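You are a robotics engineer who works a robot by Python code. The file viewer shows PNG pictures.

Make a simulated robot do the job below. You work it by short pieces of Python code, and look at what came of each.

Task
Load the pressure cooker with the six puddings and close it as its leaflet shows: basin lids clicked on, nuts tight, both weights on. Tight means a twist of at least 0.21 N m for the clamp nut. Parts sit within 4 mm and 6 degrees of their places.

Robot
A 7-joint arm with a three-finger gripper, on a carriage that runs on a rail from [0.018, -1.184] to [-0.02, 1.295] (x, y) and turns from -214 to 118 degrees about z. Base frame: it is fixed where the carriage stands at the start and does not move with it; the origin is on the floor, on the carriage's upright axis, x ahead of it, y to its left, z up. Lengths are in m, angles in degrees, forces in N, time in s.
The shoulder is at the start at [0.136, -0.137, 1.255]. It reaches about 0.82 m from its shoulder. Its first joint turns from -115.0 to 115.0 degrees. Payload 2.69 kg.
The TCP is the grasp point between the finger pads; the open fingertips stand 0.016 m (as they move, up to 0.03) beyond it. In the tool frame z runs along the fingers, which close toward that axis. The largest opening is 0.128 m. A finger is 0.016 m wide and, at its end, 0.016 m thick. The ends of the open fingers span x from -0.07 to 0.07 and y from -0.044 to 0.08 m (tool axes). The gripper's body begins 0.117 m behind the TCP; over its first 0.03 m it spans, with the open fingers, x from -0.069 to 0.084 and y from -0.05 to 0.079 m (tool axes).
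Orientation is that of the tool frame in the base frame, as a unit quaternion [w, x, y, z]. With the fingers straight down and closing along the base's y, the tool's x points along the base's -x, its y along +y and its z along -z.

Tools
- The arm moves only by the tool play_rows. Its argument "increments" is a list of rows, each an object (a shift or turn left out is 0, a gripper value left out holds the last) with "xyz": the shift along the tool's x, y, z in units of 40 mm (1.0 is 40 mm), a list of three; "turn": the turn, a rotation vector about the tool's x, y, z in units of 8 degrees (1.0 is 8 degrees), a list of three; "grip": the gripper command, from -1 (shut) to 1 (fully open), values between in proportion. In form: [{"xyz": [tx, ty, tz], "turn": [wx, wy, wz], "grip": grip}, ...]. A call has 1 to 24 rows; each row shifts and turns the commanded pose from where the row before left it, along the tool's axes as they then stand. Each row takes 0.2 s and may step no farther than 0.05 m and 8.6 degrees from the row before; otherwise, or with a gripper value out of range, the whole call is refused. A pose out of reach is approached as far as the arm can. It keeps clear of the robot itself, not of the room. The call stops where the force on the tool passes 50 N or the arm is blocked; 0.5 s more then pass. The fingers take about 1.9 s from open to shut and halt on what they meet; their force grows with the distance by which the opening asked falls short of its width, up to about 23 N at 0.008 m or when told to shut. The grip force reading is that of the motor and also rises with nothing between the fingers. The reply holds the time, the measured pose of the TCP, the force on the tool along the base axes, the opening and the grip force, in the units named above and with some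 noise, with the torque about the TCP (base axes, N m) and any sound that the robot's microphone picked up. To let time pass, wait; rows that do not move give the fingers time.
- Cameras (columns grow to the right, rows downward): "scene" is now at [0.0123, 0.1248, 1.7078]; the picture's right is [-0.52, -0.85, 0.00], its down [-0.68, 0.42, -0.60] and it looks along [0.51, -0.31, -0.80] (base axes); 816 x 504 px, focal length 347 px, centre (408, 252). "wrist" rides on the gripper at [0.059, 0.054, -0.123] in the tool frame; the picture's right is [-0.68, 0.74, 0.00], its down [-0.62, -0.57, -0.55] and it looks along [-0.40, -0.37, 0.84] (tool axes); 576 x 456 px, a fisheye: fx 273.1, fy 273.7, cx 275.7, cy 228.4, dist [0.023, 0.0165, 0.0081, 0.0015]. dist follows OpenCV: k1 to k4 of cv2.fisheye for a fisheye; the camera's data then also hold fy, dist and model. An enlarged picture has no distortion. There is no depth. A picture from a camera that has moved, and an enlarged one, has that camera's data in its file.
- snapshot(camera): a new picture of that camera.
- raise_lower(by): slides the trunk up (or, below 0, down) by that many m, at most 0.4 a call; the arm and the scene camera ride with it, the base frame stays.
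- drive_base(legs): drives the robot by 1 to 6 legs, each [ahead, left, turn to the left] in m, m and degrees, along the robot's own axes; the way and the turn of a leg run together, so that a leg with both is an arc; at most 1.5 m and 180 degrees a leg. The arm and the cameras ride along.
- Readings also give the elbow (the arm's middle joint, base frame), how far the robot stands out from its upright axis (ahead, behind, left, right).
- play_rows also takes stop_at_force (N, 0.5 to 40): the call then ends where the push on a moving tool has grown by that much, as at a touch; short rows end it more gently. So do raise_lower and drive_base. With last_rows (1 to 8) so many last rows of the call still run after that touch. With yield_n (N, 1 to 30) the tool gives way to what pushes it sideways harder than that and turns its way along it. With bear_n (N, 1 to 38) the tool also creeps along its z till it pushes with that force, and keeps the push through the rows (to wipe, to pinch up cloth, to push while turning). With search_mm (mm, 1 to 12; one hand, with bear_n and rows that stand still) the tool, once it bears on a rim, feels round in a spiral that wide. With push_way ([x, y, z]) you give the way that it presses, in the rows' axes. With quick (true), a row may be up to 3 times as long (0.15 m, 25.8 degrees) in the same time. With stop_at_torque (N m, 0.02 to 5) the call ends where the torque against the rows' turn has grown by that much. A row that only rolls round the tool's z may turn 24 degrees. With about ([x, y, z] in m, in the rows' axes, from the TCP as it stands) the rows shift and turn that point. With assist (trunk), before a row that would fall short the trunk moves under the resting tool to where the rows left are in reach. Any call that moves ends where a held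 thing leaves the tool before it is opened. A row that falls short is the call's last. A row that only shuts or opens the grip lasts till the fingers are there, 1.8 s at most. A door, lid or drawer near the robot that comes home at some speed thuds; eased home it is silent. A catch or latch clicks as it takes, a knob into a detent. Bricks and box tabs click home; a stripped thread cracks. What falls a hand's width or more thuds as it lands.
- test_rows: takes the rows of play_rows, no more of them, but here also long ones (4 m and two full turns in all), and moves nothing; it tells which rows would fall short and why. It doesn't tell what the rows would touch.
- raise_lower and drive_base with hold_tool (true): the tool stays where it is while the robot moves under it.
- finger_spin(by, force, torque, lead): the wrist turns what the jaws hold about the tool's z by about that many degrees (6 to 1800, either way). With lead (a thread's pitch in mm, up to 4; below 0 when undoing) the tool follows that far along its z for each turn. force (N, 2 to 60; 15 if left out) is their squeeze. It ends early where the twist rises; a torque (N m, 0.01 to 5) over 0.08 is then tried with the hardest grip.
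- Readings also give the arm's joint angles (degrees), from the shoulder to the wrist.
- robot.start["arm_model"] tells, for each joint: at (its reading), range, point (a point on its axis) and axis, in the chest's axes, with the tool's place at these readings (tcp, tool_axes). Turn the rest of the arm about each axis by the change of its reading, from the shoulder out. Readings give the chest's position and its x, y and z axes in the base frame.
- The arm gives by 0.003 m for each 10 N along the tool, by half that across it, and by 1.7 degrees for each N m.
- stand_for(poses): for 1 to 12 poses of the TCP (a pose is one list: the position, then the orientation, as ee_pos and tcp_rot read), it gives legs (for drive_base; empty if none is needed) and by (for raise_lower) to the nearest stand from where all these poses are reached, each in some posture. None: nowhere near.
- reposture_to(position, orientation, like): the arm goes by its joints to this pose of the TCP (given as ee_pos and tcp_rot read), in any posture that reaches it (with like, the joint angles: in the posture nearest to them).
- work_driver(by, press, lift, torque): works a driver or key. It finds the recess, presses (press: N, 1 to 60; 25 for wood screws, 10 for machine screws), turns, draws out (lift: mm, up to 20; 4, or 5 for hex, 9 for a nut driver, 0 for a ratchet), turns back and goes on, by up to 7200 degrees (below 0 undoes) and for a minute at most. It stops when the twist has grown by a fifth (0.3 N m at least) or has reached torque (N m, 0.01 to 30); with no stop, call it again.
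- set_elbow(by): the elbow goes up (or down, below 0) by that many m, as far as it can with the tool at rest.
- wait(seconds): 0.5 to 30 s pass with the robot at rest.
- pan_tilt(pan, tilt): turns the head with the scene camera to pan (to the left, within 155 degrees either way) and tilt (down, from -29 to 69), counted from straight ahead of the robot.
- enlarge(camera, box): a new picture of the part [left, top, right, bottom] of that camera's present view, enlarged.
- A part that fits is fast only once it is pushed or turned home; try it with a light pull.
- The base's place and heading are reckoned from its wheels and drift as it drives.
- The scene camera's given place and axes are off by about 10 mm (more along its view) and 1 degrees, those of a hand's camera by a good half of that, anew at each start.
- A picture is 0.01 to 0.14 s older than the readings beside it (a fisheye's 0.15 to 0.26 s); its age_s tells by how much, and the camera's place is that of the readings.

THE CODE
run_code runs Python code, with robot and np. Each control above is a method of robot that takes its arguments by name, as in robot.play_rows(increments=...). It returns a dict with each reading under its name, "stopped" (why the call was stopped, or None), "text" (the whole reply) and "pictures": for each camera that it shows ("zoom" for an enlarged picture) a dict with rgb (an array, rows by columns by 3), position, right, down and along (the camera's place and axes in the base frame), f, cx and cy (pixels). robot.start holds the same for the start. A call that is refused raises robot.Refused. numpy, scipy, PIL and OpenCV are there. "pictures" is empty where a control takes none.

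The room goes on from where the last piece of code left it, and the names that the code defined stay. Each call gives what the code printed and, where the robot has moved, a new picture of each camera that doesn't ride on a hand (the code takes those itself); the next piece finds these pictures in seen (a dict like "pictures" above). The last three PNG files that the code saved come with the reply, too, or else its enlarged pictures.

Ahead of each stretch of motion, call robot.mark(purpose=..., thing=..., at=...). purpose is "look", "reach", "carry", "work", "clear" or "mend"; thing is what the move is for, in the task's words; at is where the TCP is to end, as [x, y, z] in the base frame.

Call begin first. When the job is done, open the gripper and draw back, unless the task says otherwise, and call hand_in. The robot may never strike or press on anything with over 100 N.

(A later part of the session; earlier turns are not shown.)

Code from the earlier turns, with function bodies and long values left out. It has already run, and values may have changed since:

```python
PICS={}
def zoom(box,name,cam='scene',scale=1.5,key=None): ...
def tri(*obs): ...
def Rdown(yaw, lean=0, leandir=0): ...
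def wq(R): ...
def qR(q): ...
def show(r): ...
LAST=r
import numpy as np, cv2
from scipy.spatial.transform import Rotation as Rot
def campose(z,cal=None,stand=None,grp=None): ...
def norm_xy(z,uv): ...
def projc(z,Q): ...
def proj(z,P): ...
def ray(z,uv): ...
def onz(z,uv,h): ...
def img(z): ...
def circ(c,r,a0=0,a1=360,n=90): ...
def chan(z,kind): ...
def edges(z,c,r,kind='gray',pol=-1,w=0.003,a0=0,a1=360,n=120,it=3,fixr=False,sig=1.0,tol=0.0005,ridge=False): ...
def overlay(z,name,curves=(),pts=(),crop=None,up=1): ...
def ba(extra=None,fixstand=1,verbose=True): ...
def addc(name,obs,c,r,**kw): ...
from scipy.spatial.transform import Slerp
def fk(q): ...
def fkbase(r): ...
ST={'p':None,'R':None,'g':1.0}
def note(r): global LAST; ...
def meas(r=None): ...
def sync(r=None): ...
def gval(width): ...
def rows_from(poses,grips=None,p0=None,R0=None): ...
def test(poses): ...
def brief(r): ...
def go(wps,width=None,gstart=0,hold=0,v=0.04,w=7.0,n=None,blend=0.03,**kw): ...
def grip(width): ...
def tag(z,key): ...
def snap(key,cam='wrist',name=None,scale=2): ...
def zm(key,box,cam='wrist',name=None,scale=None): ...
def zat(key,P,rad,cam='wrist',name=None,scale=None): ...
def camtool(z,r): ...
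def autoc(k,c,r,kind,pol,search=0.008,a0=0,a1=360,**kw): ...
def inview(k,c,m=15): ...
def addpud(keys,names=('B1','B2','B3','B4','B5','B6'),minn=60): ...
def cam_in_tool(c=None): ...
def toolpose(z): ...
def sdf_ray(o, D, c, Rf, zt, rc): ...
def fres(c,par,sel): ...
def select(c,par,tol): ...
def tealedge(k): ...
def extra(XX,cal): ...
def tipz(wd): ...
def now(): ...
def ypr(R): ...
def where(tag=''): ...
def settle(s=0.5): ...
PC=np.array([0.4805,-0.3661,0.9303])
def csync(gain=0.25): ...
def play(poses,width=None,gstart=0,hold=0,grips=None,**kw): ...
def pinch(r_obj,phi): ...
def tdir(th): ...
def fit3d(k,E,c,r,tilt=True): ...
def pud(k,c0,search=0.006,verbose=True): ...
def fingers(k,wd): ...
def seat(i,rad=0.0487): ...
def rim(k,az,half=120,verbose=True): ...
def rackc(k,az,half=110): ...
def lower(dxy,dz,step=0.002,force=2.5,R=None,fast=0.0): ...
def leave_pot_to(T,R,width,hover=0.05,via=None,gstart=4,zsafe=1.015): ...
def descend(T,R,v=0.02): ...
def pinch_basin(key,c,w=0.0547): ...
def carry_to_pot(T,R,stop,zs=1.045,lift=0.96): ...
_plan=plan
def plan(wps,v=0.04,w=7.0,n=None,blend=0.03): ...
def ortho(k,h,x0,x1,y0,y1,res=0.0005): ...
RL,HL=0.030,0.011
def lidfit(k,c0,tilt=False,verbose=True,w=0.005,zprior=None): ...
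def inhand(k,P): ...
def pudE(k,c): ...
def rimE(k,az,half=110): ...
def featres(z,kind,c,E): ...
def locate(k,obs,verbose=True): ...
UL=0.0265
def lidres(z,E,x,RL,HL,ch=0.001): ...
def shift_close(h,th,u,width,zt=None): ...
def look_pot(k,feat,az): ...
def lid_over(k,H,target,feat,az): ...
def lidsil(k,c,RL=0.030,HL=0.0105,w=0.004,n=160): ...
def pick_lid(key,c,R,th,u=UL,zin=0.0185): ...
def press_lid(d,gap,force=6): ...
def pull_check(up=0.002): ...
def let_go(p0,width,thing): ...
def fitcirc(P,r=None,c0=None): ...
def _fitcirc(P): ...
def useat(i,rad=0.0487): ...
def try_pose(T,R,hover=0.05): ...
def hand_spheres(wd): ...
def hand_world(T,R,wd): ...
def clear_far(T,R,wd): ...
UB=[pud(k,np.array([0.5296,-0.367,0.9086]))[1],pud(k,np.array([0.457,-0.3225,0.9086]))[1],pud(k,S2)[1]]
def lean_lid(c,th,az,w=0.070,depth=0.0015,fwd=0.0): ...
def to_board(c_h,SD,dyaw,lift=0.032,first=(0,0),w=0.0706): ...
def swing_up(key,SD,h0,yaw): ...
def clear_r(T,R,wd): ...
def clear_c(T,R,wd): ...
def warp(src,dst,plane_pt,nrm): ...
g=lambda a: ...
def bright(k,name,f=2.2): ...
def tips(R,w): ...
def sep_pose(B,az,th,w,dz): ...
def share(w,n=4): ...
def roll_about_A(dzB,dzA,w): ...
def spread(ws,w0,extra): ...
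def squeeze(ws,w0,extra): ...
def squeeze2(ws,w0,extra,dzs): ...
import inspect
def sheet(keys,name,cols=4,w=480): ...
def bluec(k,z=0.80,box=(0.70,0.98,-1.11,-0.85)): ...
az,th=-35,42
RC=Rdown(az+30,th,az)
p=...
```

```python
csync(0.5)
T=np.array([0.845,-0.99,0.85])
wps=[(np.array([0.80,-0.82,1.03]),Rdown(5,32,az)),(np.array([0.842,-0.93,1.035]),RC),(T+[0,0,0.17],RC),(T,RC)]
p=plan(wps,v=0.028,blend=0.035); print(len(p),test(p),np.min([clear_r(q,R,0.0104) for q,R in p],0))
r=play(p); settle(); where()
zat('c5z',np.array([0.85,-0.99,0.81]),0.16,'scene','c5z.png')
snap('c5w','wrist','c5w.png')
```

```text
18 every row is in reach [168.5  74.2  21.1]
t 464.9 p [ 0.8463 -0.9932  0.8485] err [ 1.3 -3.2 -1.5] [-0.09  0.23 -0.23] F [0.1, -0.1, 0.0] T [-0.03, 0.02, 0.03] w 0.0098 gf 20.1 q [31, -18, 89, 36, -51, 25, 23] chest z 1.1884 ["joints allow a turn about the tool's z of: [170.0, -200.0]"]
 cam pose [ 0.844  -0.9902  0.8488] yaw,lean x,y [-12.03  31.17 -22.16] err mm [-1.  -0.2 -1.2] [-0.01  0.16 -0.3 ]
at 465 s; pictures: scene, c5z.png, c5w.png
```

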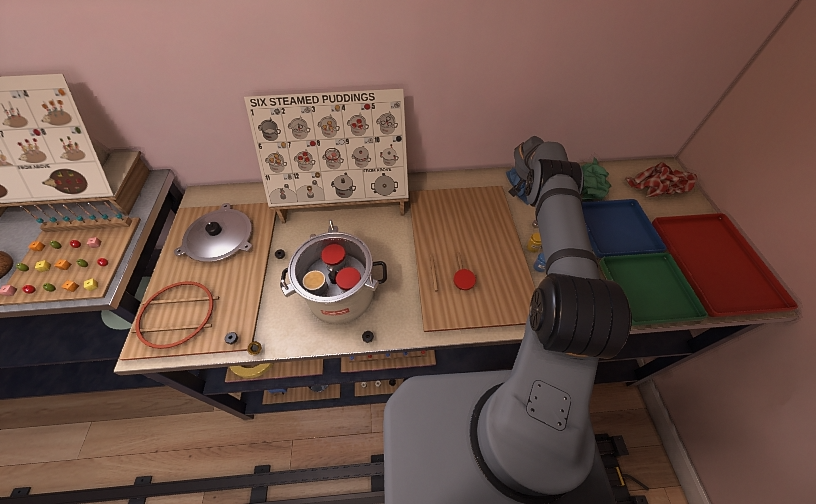

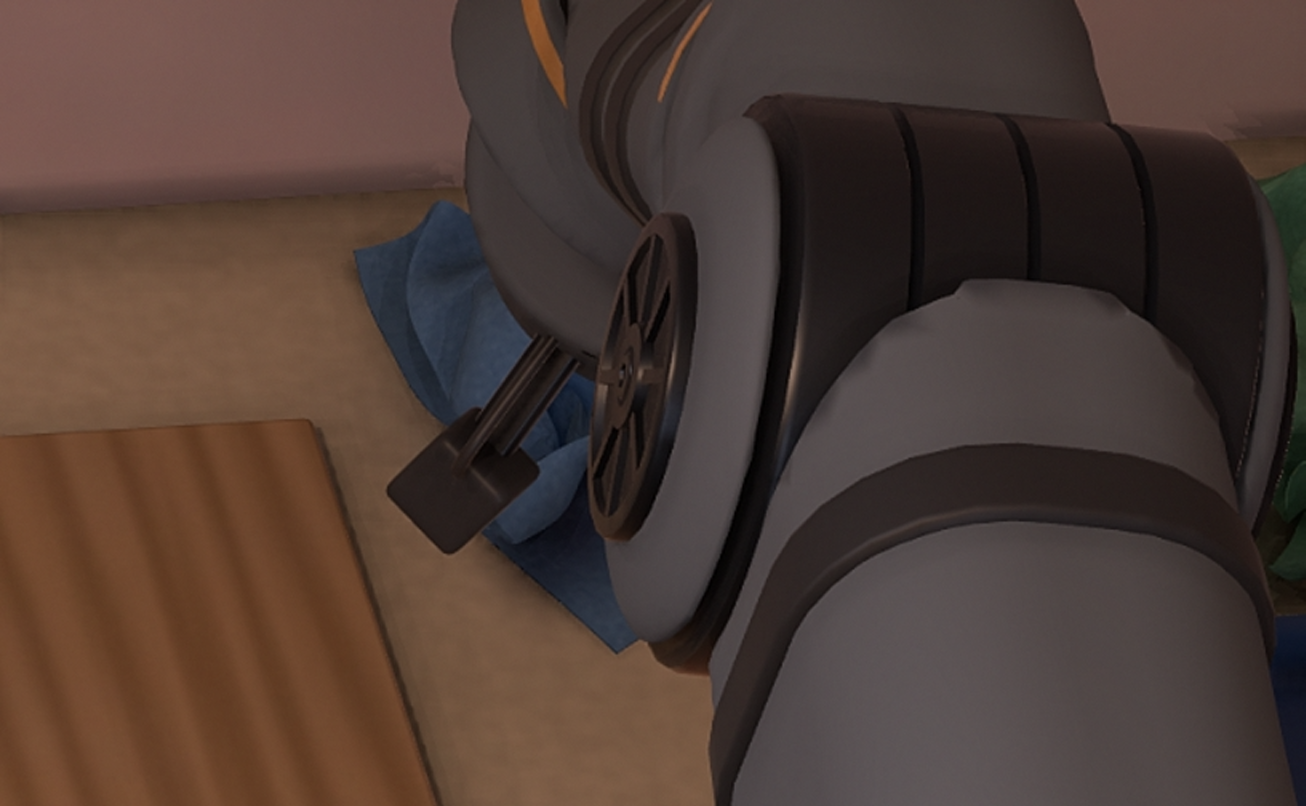

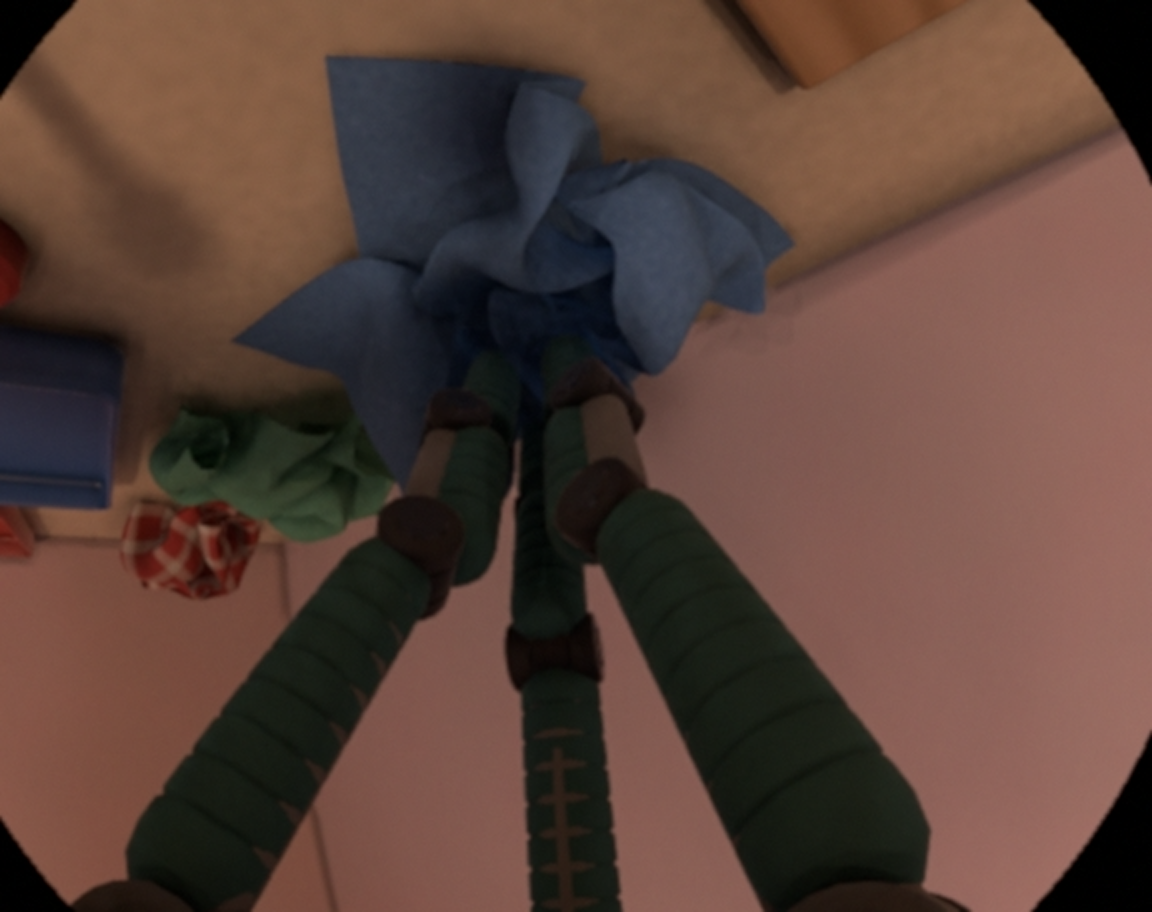

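```python
for uv in [(330,57),(235,340),(793,243),(583,83),(765,310),(402,487),(360,258)]: print(uv,onz('c5w',uv,0.784))
print(bluec('c5w',0.795,(0.70,0.96,-1.12,-0.85)))
```

```text
(330, 57) [ 0.7715 -0.9642  0.784 ]
(235, 340) [ 0.7904 -1.0896  0.784 ]
(793, 243) [ 0.9303 -0.9294  0.784 ]
(583, 83) [ 0.8213 -0.9379  0.784 ]
(765, 310) [ 0.9718 -0.96    0.784 ]
(402, 487) [ 0.9733 -1.2709  0.784 ]
(360, 258) [ 0.8119 -1.0237  0.784 ]
(array([ 0.8545, -1.0174,  0.795 ]), array([ 0.702, -1.12 ,  0.795]), array([ 0.958, -0.928,  0.795]), np.float64(0.022684))
at 465 s; pictures: none, as the robot has not moved
```

```python
zat('c6',np.array([0.492,-0.707,0.805]),0.055,'scene','c6.png')
c,t,E=lidfit('c6',np.array([0.491,-0.708,0.8075]),tilt=True,w=0.005,zprior=0.8075)
print(c,t)
overlay('c6','a.png',pts=[E])
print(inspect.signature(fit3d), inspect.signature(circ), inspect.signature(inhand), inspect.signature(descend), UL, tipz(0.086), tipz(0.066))
```

```text
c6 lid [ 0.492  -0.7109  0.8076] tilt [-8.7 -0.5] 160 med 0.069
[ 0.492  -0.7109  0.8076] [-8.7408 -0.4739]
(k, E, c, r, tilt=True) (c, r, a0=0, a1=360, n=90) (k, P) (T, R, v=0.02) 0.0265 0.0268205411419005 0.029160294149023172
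at 465 s; pictures: c6.png, a.png
```

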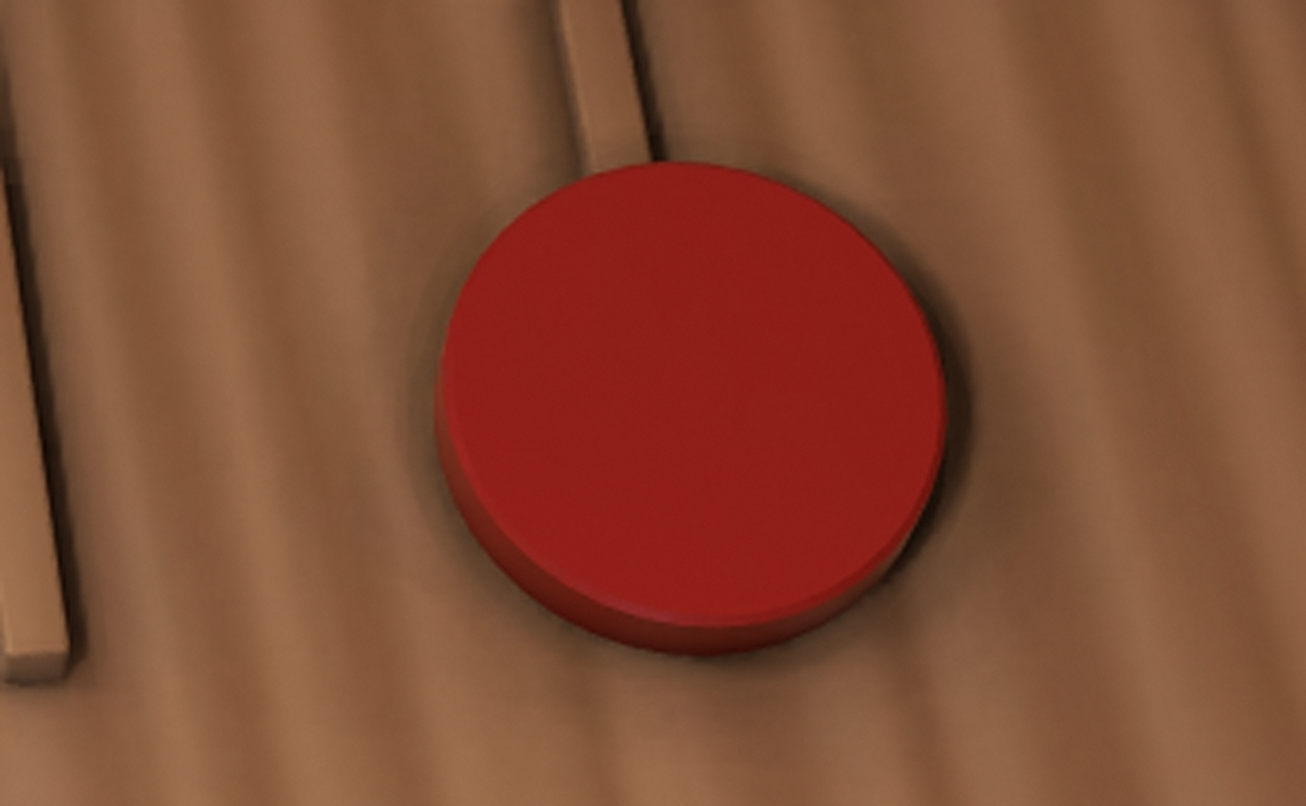

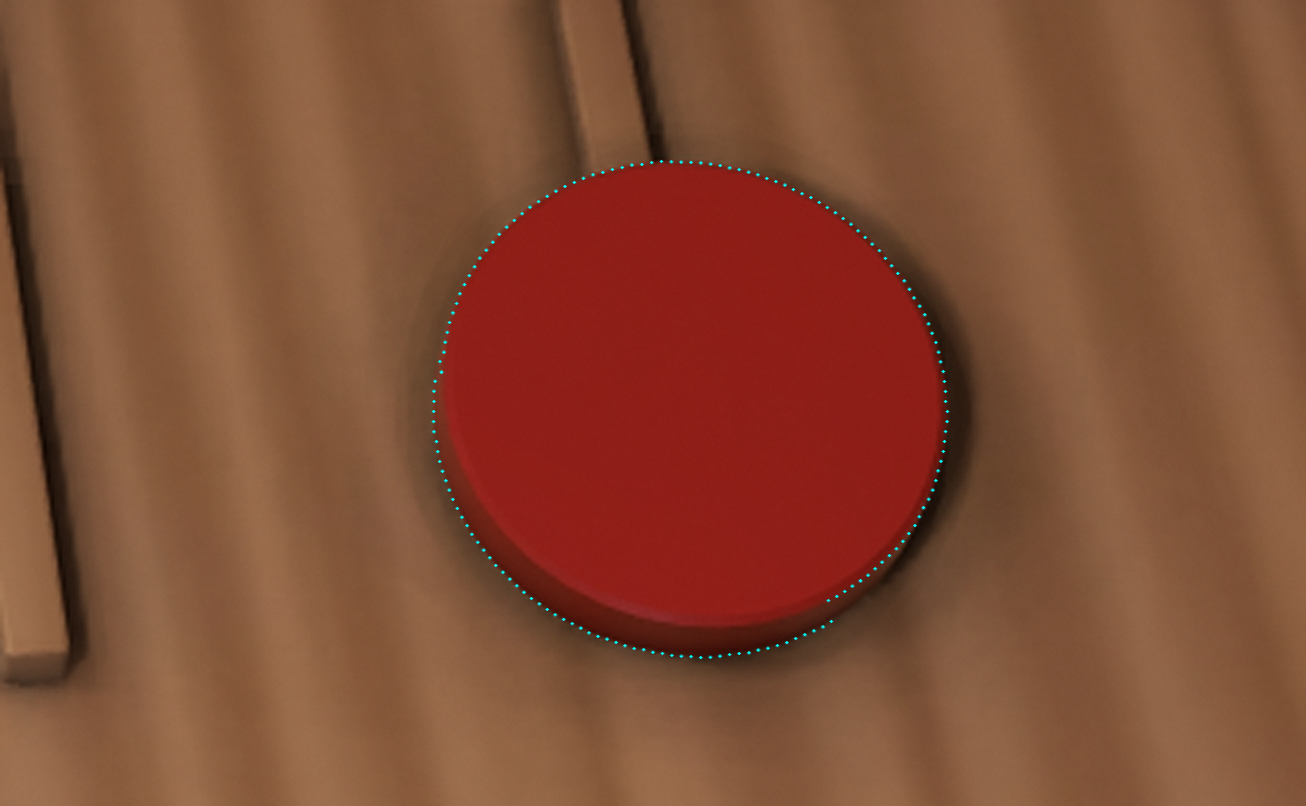

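```python
CL=c.copy()
csync(); p0=ST['p'].copy(); R=ST['R']; ax=R.apply([0,0,1])
robot.mark(purpose='clear',thing='blue cloth',at=[0.79,-0.92,0.97])
p=[(p0,R)]*2+plan([(p0-ax*0.03+[0,0,0.012],R),(np.array([0.795,-0.925,0.965]),R)],v=0.022)
print(len(p),test(p),np.min([clear_r(q,R_,0.05) for q,R_ in p],0))
r=play(p,width=0.05,gstart=0)
snap('c7w','wrist','c7w.png')
print(bluec('c7w',0.797,(0.70,0.96,-1.12,-0.85)))
```

```text
10 every row is in reach [255.  65.  20.]
t 468.6 p [ 0.795  -0.9272  0.9652] err [ 0.  -2.2  0.2] [-0.16  0.17 -0.3 ] F [0.3, -0.4, -0.1] T [0.04, -0.01, 0.01] w 0.0498 gf 0.0 q [55, -56, 64, 62, -63, 34, 40] chest z 1.1884 ["joints allow a turn about the tool's z of: [170.0, -240.0]"]
(array([ 0.8568, -1.0231,  0.797 ]), array([ 0.7  , -1.12 ,  0.797]), array([ 0.938, -0.924,  0.797]), np.float64(0.025096))
at 469 s; pictures: scene, c7w.png
```

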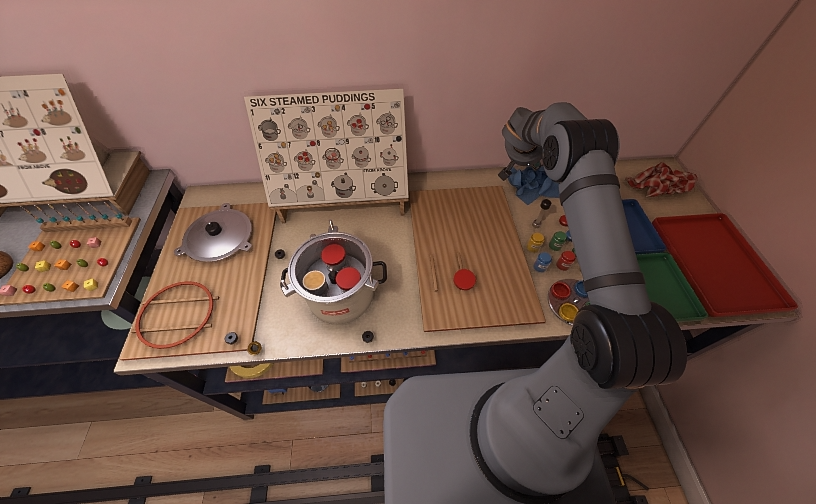

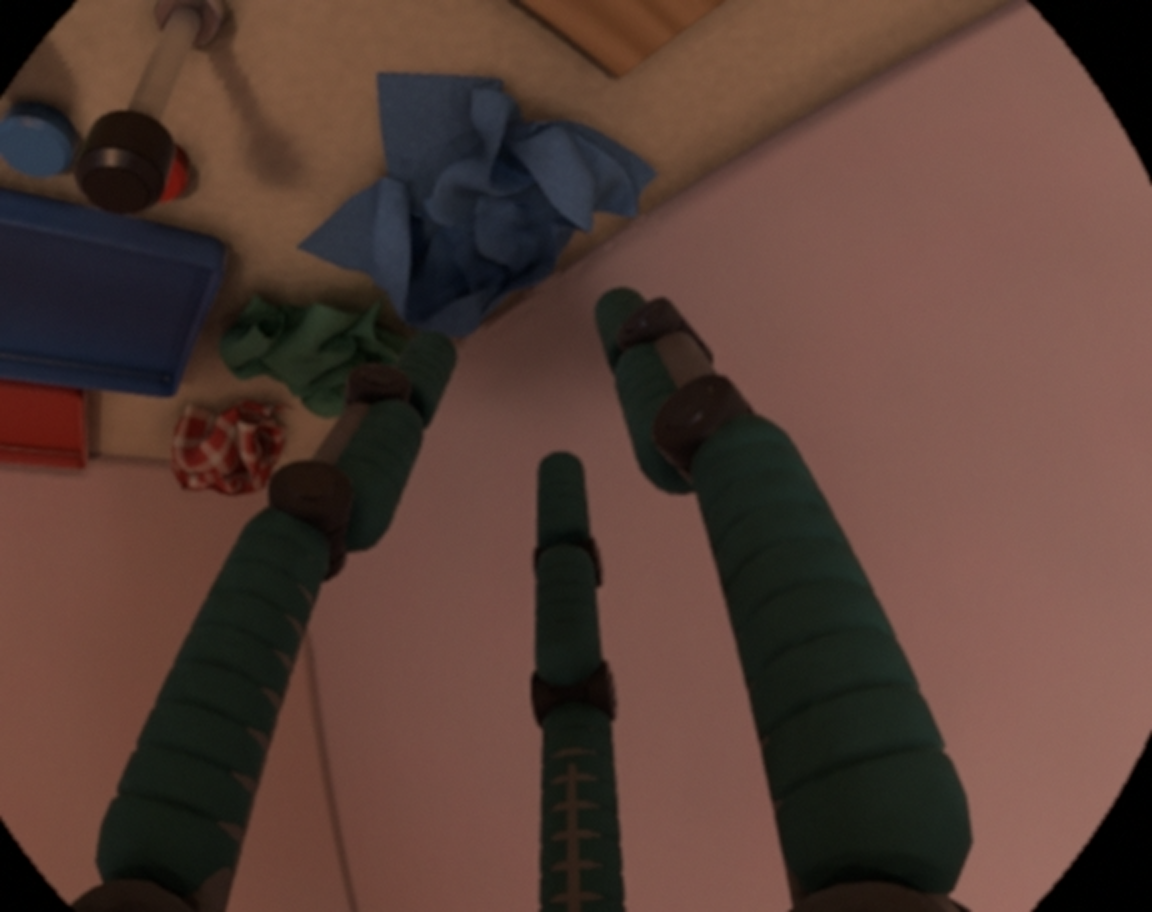

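```python
RL=Rdown(30,8.6,3); TL=CL-RL.apply(tdir(30)*UL+[0,0,0.0193]); ax=RL.apply([0,0,1])
print(TL)
robot.mark(purpose='reach',thing='basin lid',at=TL.tolist())
csync()
p=plan([(np.array([0.68,-0.79,0.97]),Rdown(15,22,-20)),(TL-ax*0.085,RL),(TL-ax*0.04,RL)],blend=0.04)
print(len(p),test(p),np.min([clear_r(q,R_,0.086) for q,R_ in p],0))
r=play(p,width=0.086,gstart=0); settle(); where()
zat('c8',CL,0.07)
c,t,E=lidfit('c8',CL,tilt=True); print(inhand('c8',c))
zat('c8s',np.array([0.85,-1.0,0.80]),0.16,'scene','c8s.png')
print(bluec('c8s',0.80,(0.72,0.96,-1.12,-0.85)))
overlay('c8','a.png',pts=[E])
```

```text
[ 0.5153 -0.711   0.8306]
12 every row is in reach [194.   43.9  45.3]
t 471.3 p [ 0.5093 -0.7118  0.8701] err [-0.1 -0.4 -0.1] [-0.27 -0.04 -0.14] F [0.4, 0.1, 0.4] T [0.05, -0.02, 0.01] w 0.0858 gf 0.1 q [57, -77, 46, 117, -21, 10, 5] chest z 1.1884 ["joints allow a turn about the tool's z of: [190.0, -310.0]"]
 cam pose [ 0.51   -0.7118  0.8699] yaw,lean x,y [29.54  8.75  0.33] err mm [ 0.6 -0.4 -0.3] [-0.09 -0.2  -0.19]
Traceback (most recent call last):
  File "code166", line 9, in <module>
    c,t,E=lidfit('c8',CL,tilt=True); print(inhand('c8',c))
          ~~~~~~^^^^^^^^^^^^^^^^^^^
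  File "code52", line 4, in lidres
    a=_lidres(z,E,x,RL,HL,ch); b=_lidres(z,E,x,RL,ch*1.001,ch)
  File "code48", line 28, in lidres
    for s,rr in [(0,RL-ch)]+[(s,RL) for s in np.linspace(ch,HL,5)]:
                    ~~^~~
TypeError: unsupported operand type(s) for -: 'scipy.spatial.transform._rotation.Rotation' and 'float'
at 472 s; pictures: scene, 1107_zoom.png
```

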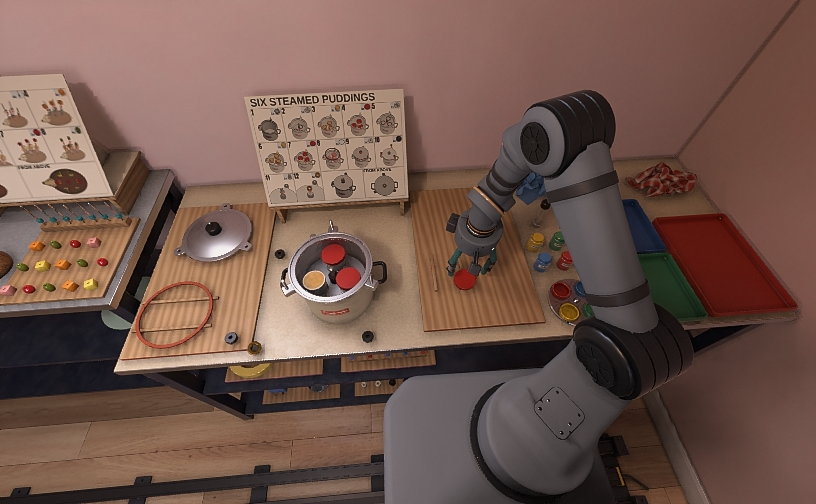

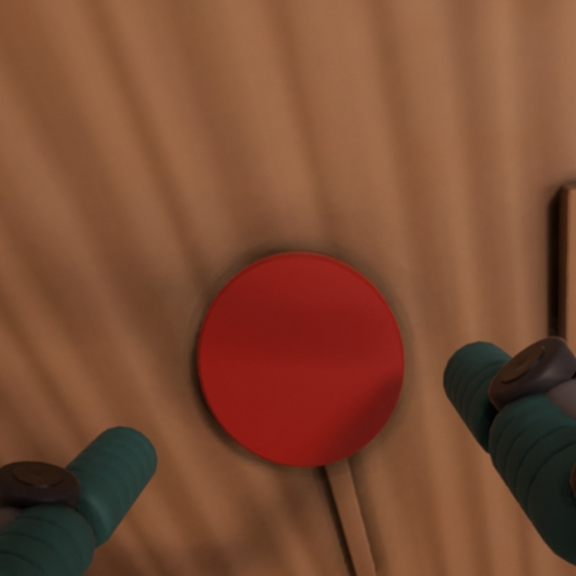

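```python
RG=RL; RL=0.030
import types,dis
def gnames(co):
    s={i.argval for i in dis.get_instructions(co) if i.opname=='LOAD_GLOBAL'}
    for k in co.co_consts:
        if isinstance(k,types.CodeType): s|=gnames(k)
    return s
USED={}
for n_,f_ in list(globals().items()):
    if isinstance(f_,types.FunctionType) and f_.__globals__ is globals():
        for g_ in gnames(f_.__code__):
            if g_ in globals() and not isinstance(globals()[g_],(types.FunctionType,types.ModuleType,type)): USED.setdefault(g_,[]).append(n_)
print({k:v[:3] for k,v in USED.items()}); print(HL)
c,t,E=lidfit('c8',CL,tilt=True,zprior=0.8076); print(inhand('c8',c))
```

```text
{'PICS': ['zoom', 'ray', 'onz'], 'robot': ['zoom', 'test', 'play'], 'CAL': ['campose', 'ba', 'cam_in_tool'], 'STAND': ['campose', 'ba'], 'STANDPOS': ['campose'], 'GRP': ['campose', 'ba', 'locate'], 'PTS': ['ba'], 'X': ['ba', 'addc', 'addpud'], 'GSIG': ['ba'], 'CIR': ['ba', 'addc', 'addpud'], 'AM': ['fk'], 'LOG': ['note', 'tag'], 'LAST': ['meas', 'tag', 'pinch_basin'], 'ST': ['sync', 'rows_from', 'brief'], 'CUR': ['tag'], 'FL': ['extra'], 'FC': ['extra'], 'RCT': ['cam_in_tool', 'toolpose'], 'PCT': ['cam_in_tool', 'toolpose'], 'WS': ['fres', 'select'], 'FAZ': ['fres', 'select', 'fingers'], 'FO': ['select'], 'ED': ['select'], 'HL': ['f', 'lidfit', 'featres'], 'RL': ['f', 'lidfit', 'featres'], 'RP': ['pud', 'pudE', 'featres'], 'RK': ['seat', 'rackc'], 'RAZ': ['seat'], 'PC': ['rim', 'rimE'], 'UK': ['useat'], 'UAZ': ['useat'], 'UL': ['swing_up'], 'BC': ['clear_c'], 'AZ': ['share', 'roll_about_A', 'spread']}
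0.011
c8 lid [ 0.4928 -0.7115  0.8069] tilt [-2.5 -3.8] 160 med 0.103
[0.0232 0.0132 0.0596]
at 472 s; pictures: none, as the robot has not moved
```

```python
c=np.array([0.4926,-0.7113,0.8072]); TG=c-RG.apply(tdir(30)*UL+[0,0,0.019])
csync(); ax=RG.apply([0,0,1])
r=play(plan([(TG-ax*0.015,RG),(TG,RG)],v=0.015,blend=0.005)); settle(); where()
zat('c9',c,0.06)
c,t,E=lidfit('c9',c,tilt=True); h=inhand('c9',c); print('u,v,z',h@tdir(30),h@tdir(120),h[2])
overlay('c9','a.png',pts=[E])
```

```text
t 473.0 p [ 0.5156 -0.7118  0.832 ] err [-0.4 -0.3  2.1] [-0.2  -0.25 -0.27] F [0.2, 1.1, -0.1] T [0.02, -0.01, -0.03] w 0.0858 gf 0.0 q [61, -81, 55, 111, -26, 8, 11] chest z 1.1884 ["joints allow a turn about the tool's z of: [190.0, -320.0]"]
 cam pose [ 0.515  -0.7098  0.831 ] yaw,lean x,y [29.5   8.68  0.28] err mm [-1.   1.7  1. ] [-0.14 -0.13 -0.23]
c9 lid [ 0.4927 -0.7101  0.807 ] tilt [-3.1 -2.9] 160 med 0.141
u,v,z 0.025665944549369536 -0.0004796598924442271 0.020313584588252637
at 473 s; pictures: scene, a.png
```

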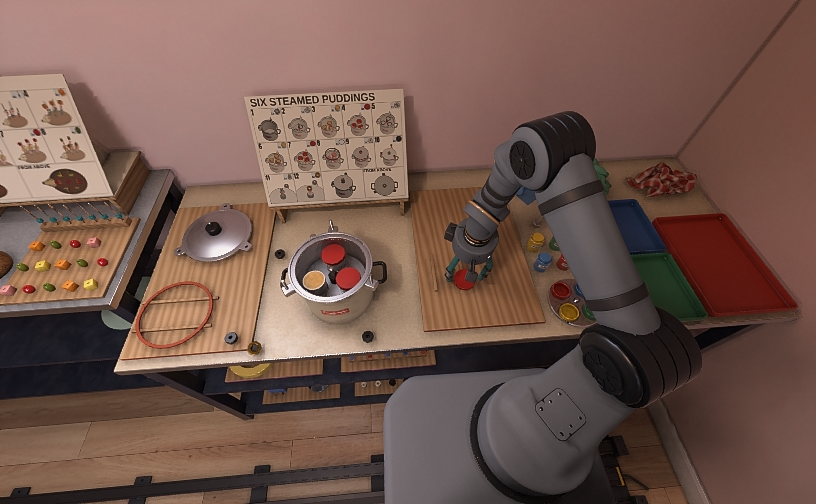

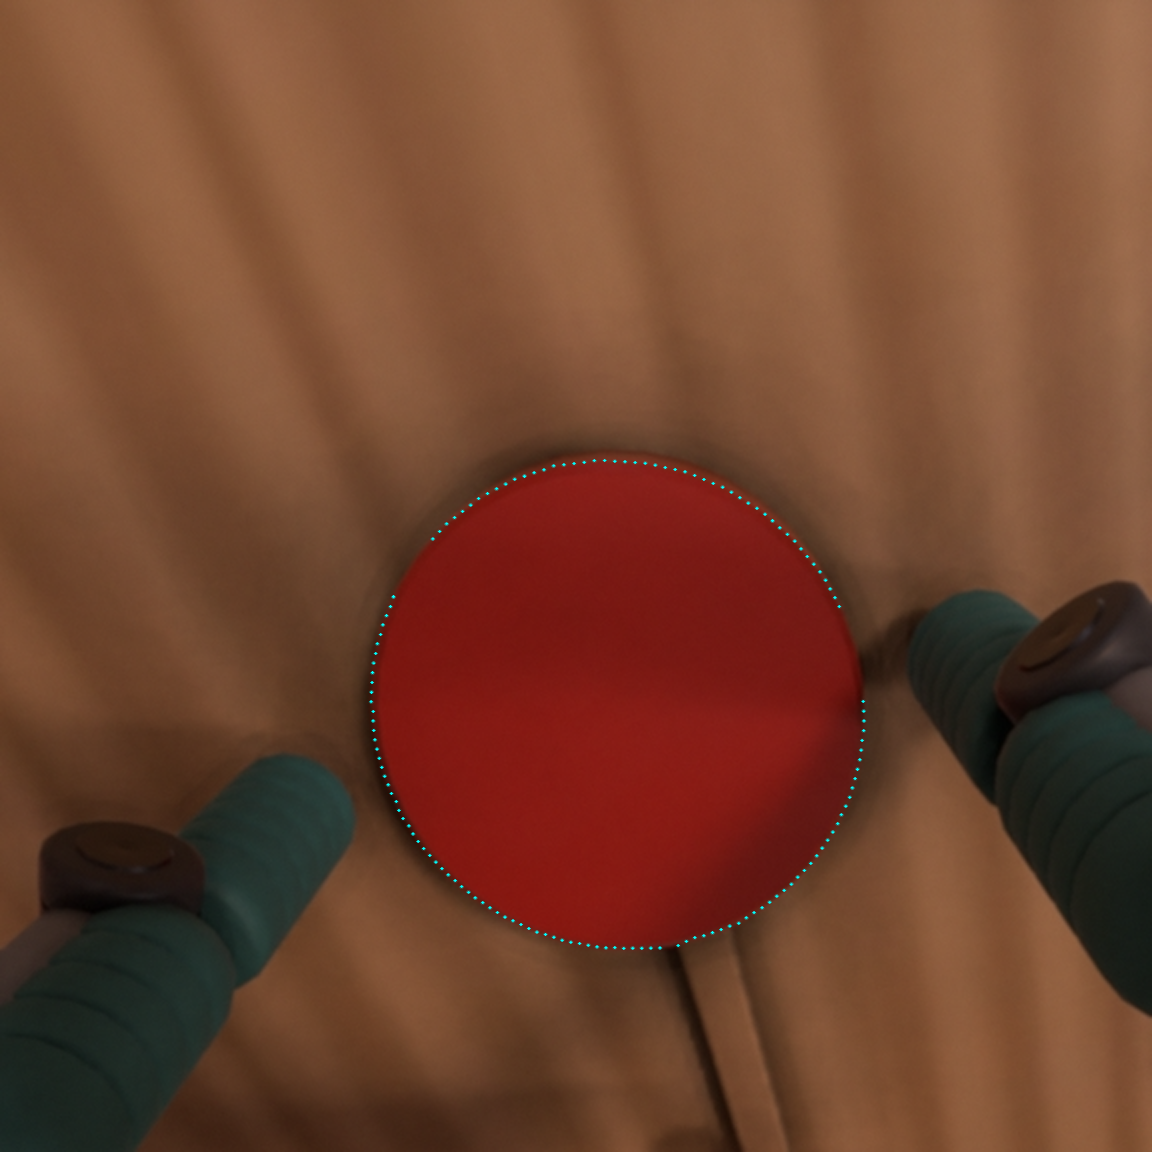

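```python
csync(); shift_close(h,30,UL,0.063,zt=0.0193); settle(); print('w',LAST['grip_width'],'gf',LAST['gripper_force'],LAST['ft_force'])
zat('c10',c,0.06); c,t,E=lidfit('c10',c,tilt=True); H=inhand('c10',c); print('u,v,z',H@tdir(30),H@tdir(120),H[2])
overlay('c10','a.png',pts=[E])
zat('c10s',c,0.055,'scene','c10s.png')
```

```text
shift [-0.5 -0.8  1. ]
t 474.9 p [ 0.5167 -0.7129  0.8299] err [ 0.7 -2.6 -0.2] [-0.11  0.03 -0.21] F [-1.7, 0.5, 0.4] T [0.0, 0.09, 0.0] w 0.0686 gf 13.1 q [60, -80, 55, 110, -25, 8, 11] chest z 1.1884 ['mean force: [-1.1, 0.21, 0.1]', "joints allow a turn about the tool's z of: [190.0, -310.0]"]
w 0.0686 gf 13.0 [-3.4, 0.4, -0.3]
c10 lid [ 0.4922 -0.7113  0.8077] tilt [-3.9 -3. ] 146 med 0.125
u,v,z 0.026730522360495872 -0.0009369001157380237 0.018621577472794804
at 475 s; pictures: scene, a.png, c10s.png
```

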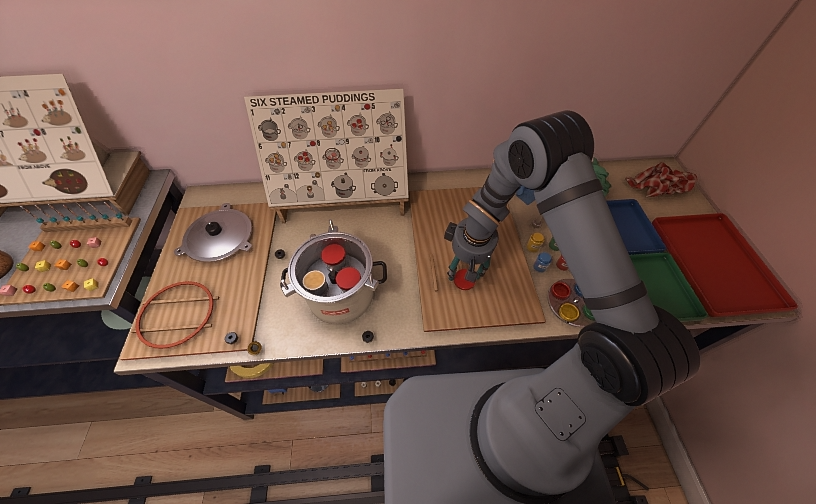

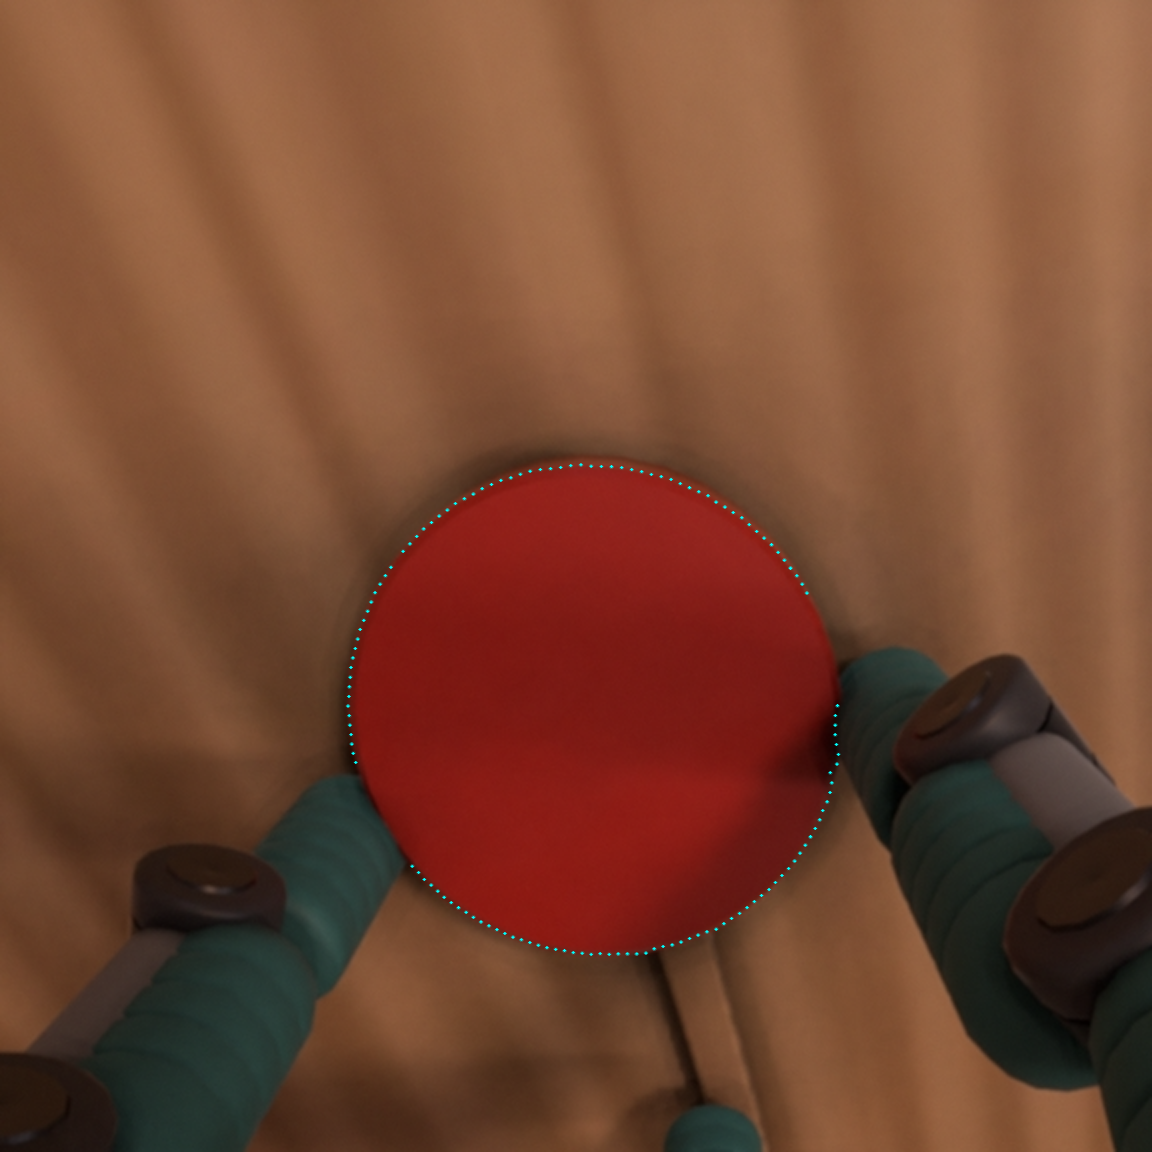

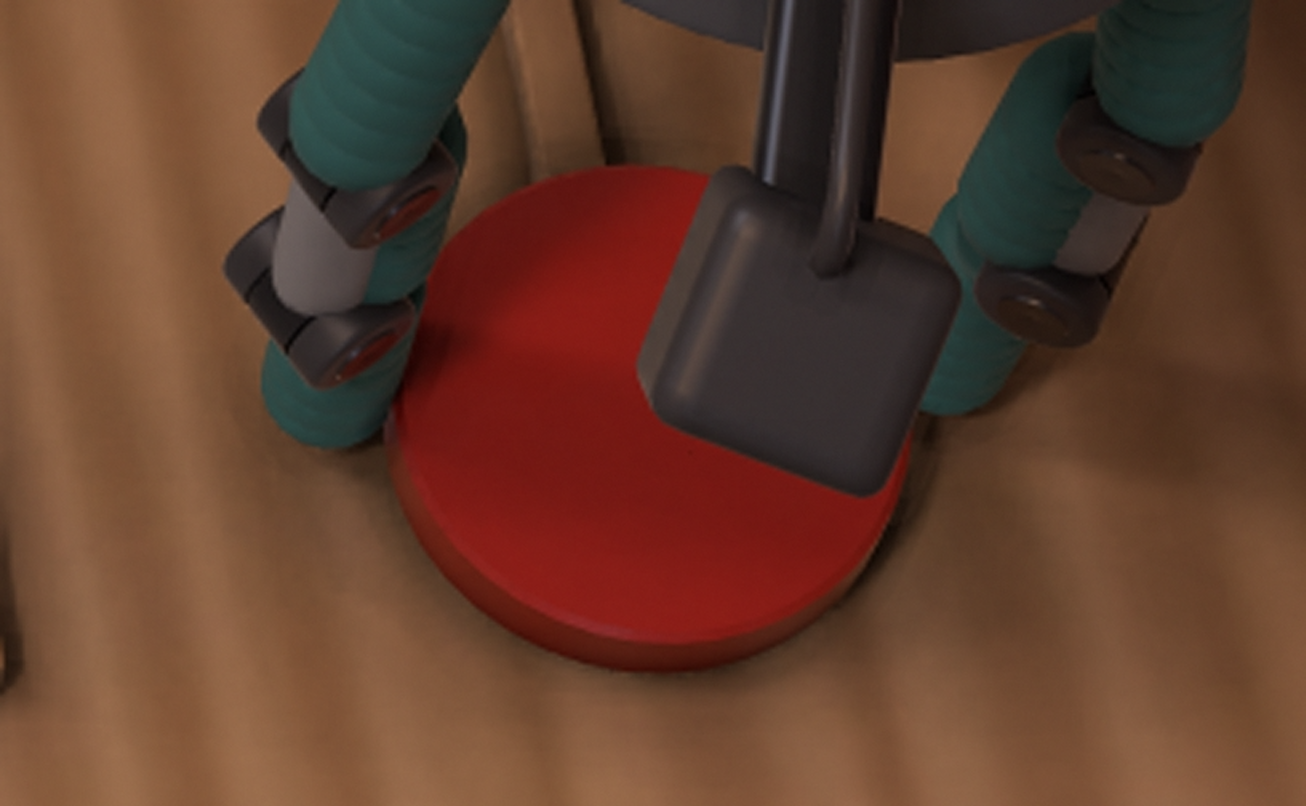

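```python
def carry2(first,T,R,stop,zs=1.045,lift=0.96,f0=0.1):
    csync(); p0=ST['p'].copy(); R0=ST['R']; p1=p0+np.array(first)
    d=(T-p1)[:2]; L=np.linalg.norm(d)
    Rm=Slerp([0,1],Rot.concatenate([R0,R]))([0.15,0.6]); zc=max(0.99,stop)
    p=plan([(p1,None),(np.r_[p1[:2]+d*f0,lift],Rm[0]),(np.r_[p1[:2]+d*max(1-0.2/L,0.3),zs],Rm[1]),(np.r_[T[:2],zs],R),(np.r_[T[:2],zc],R)],blend=0.035)
    if stop<zc:
        ST0=dict(ST); ST['p'],ST['R']=p[-1]; p+=plan([(np.r_[T[:2],stop],R)],v=0.025); ST.update(ST0)
    t=test(p); print(len(p),t); assert t.startswith('every')
    r=play(p); settle(); return where()
R=Rdown(-29); tgt=UB[1]+[0,0,0.0025]; T=tgt-R.apply(H); print(tgt,T)
robot.mark(purpose='carry',thing='basin lid',at=T.tolist())
carry2([-0.013,0,0.05],T,R,T[2]+0.018)
zat('c11',np.r_[PC[:2],0.915],0.115); c,c0=lid_over('c11',H,tgt,[('rim',PC)],-29+135)
zat('c11s',np.r_[PC[:2],0.915],0.11,'scene','c11s.png')
```

```text
[ 0.4563 -0.3228  0.9115] [ 0.4709 -0.3452  0.9301]
18 every row is in reach
t 479.5 p [ 0.473  -0.3495  0.9492] err [ 2.1 -4.3  1.1] [ 0.05 -0.25  0.18] F [-0.1, 0.1, 0.3] T [0.01, 0.01, 0.0] w 0.0685 gf 13.2 q [6, -62, 48, 83, -15, 57, 70] chest z 1.1884 ["joints allow a turn about the tool's z of: [100.0, -240.0]"]
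 cam pose [ 0.4726 -0.3474  0.9495] yaw,lean x,y [-28.74   0.15   0.05] err mm [ 1.7 -2.2  1.4] [ 0.05 -0.15  0.26]
c11 pose fix [-0.  0. -0.] [-0.8 -0.8 -1. ] res [('rim', 142, 0.03)]
c11 lid [ 0.4571 -0.3239  0.9304] tilt [-0.  0.] 140 med 0.112
c11 lid [ 0.457  -0.3239  0.9297] tilt [-1.2  1.9] 141 med 0.084
in hand [0.0246 0.0141 0.0181] was [0.0236 0.0126 0.0186] | to target (fit) [ -0.76   1.15 -18.95] (by H) [ -0.84   3.   -18.41]
at 480 s; pictures: scene, a.png, c11s.png
```

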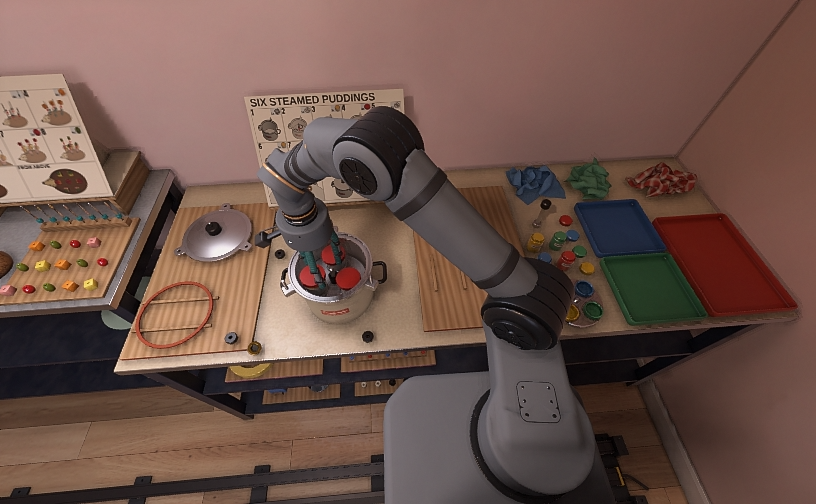

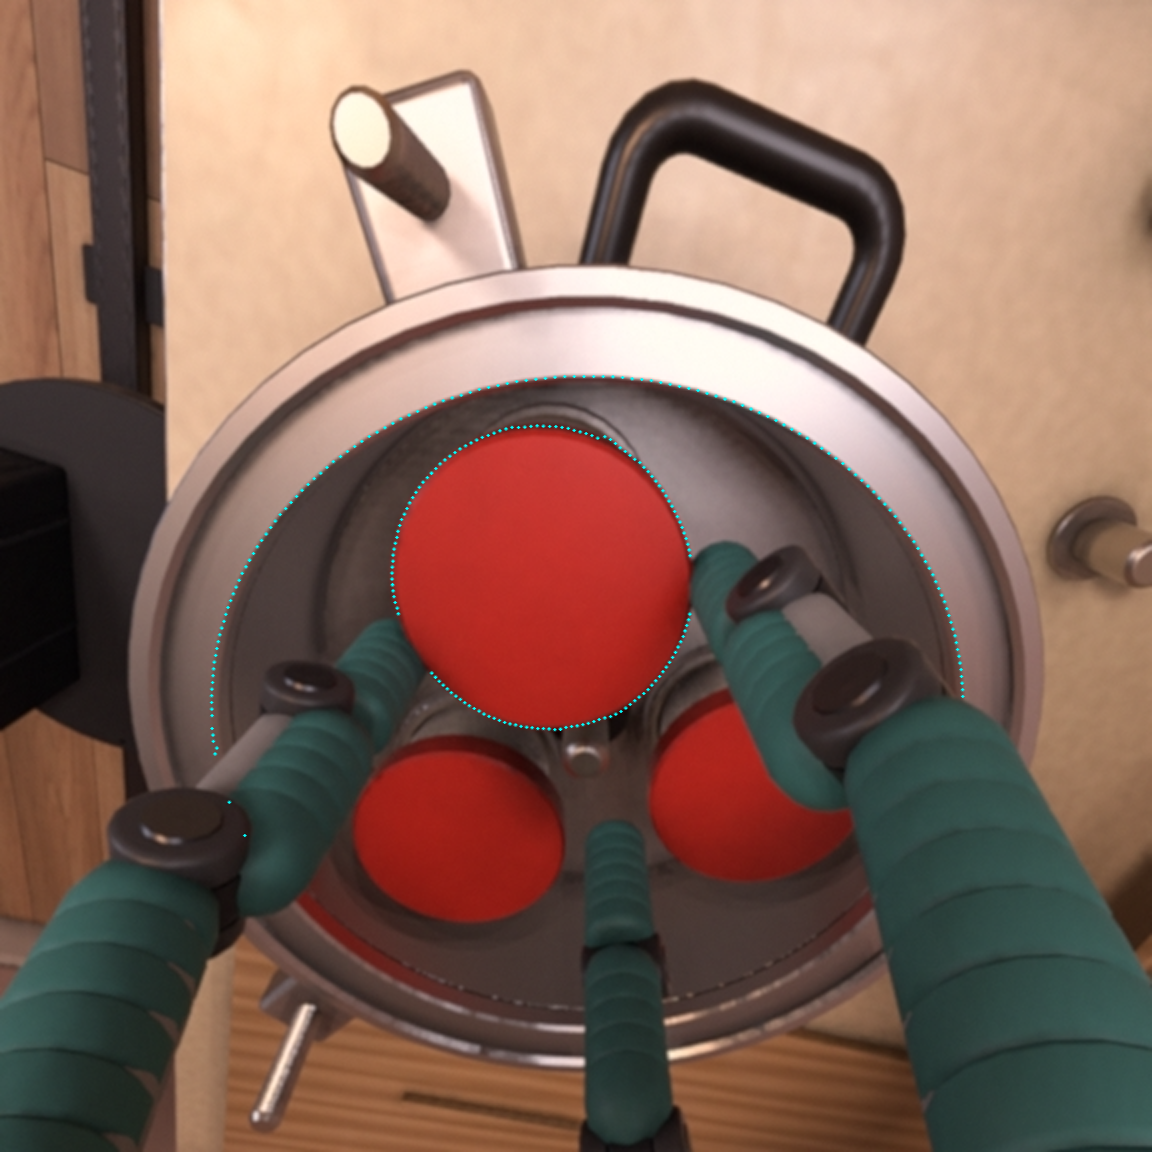

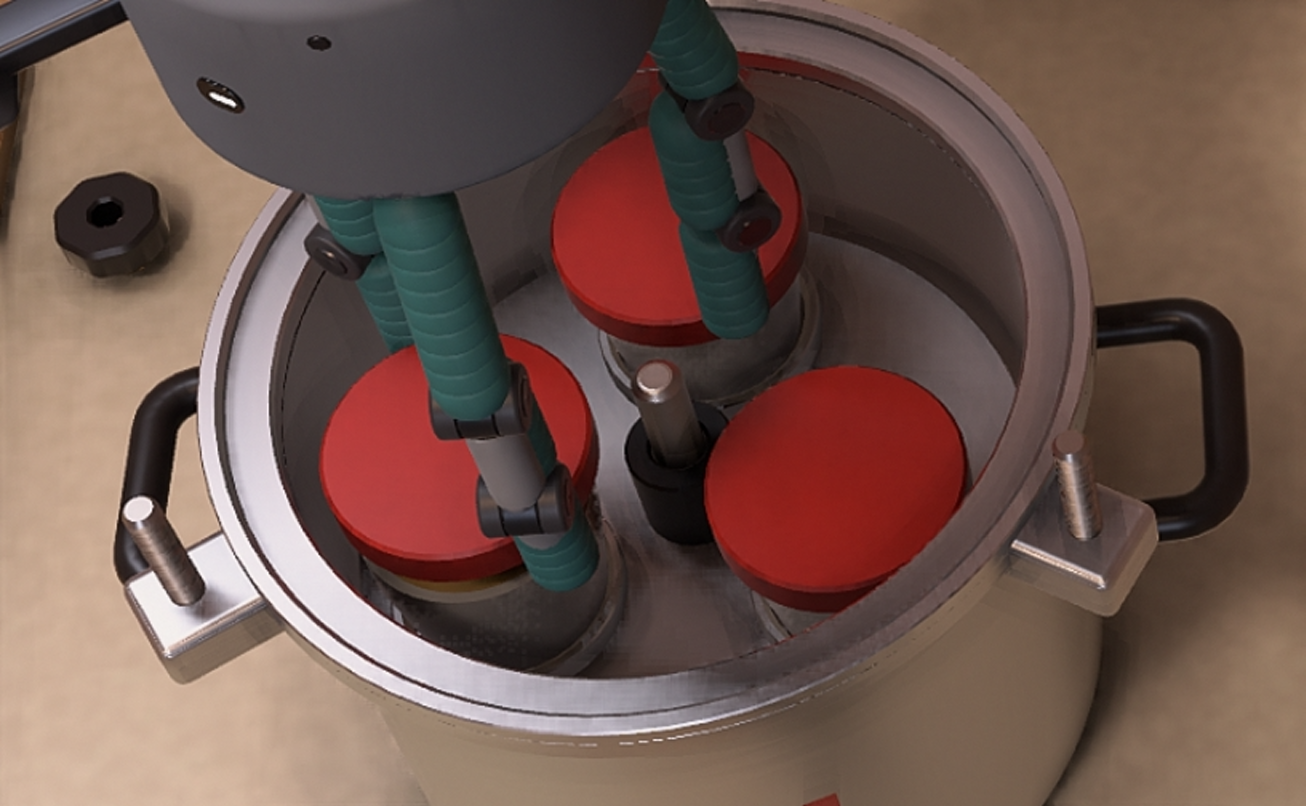

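```python
H=inhand('c11',c); d=tgt-c
csync(); go([(ST['p']+[d[0],d[1],d[2]+0.0105],R)],v=0.005); settle(); where()
zat('c12',np.r_[PC[:2],0.915],0.115); c,c0=lid_over('c12',H,tgt,[('rim',PC)],-29+135)
zat('c12s',UB[1],0.055,'scene','c12s.png')
```

```text
t 480.9 p [ 0.4717 -0.3471  0.9404] err [-0.1 -0.8 -0.7] [ 0.02 -0.36  0.18] F [-0.1, -0.2, -0.4] T [-0.04, -0.02, -0.02] w 0.0685 gf 13.1 q [6, -62, 49, 83, -15, 56, 70] chest z 1.1884 ["joints allow a turn about the tool's z of: [100.0, -240.0]"]
 cam pose [ 0.4708 -0.3458  0.9413] yaw,lean x,y [-28.85   0.2    0.09] err mm [-1.   0.5  0.2] [ 0.09 -0.2   0.15]
c12 pose fix [-0.  0. -0.] [-0.1 -1.1 -1.7] res [('rim', 137, 0.03)]
c12 lid [ 0.4562 -0.3229  0.9208] tilt [-0.  0.] 141 med 0.106
c12 lid [ 0.4561 -0.3227  0.9204] tilt [-1.   1.8] 140 med 0.088
in hand [0.0243 0.0139 0.0188] was [0.0246 0.0141 0.0181] | to target (fit) [ 0.12  0.13 -9.37] (by H) [  0.23  -0.21 -10.05]
at 481 s; pictures: scene, a.png, c12s.png
```

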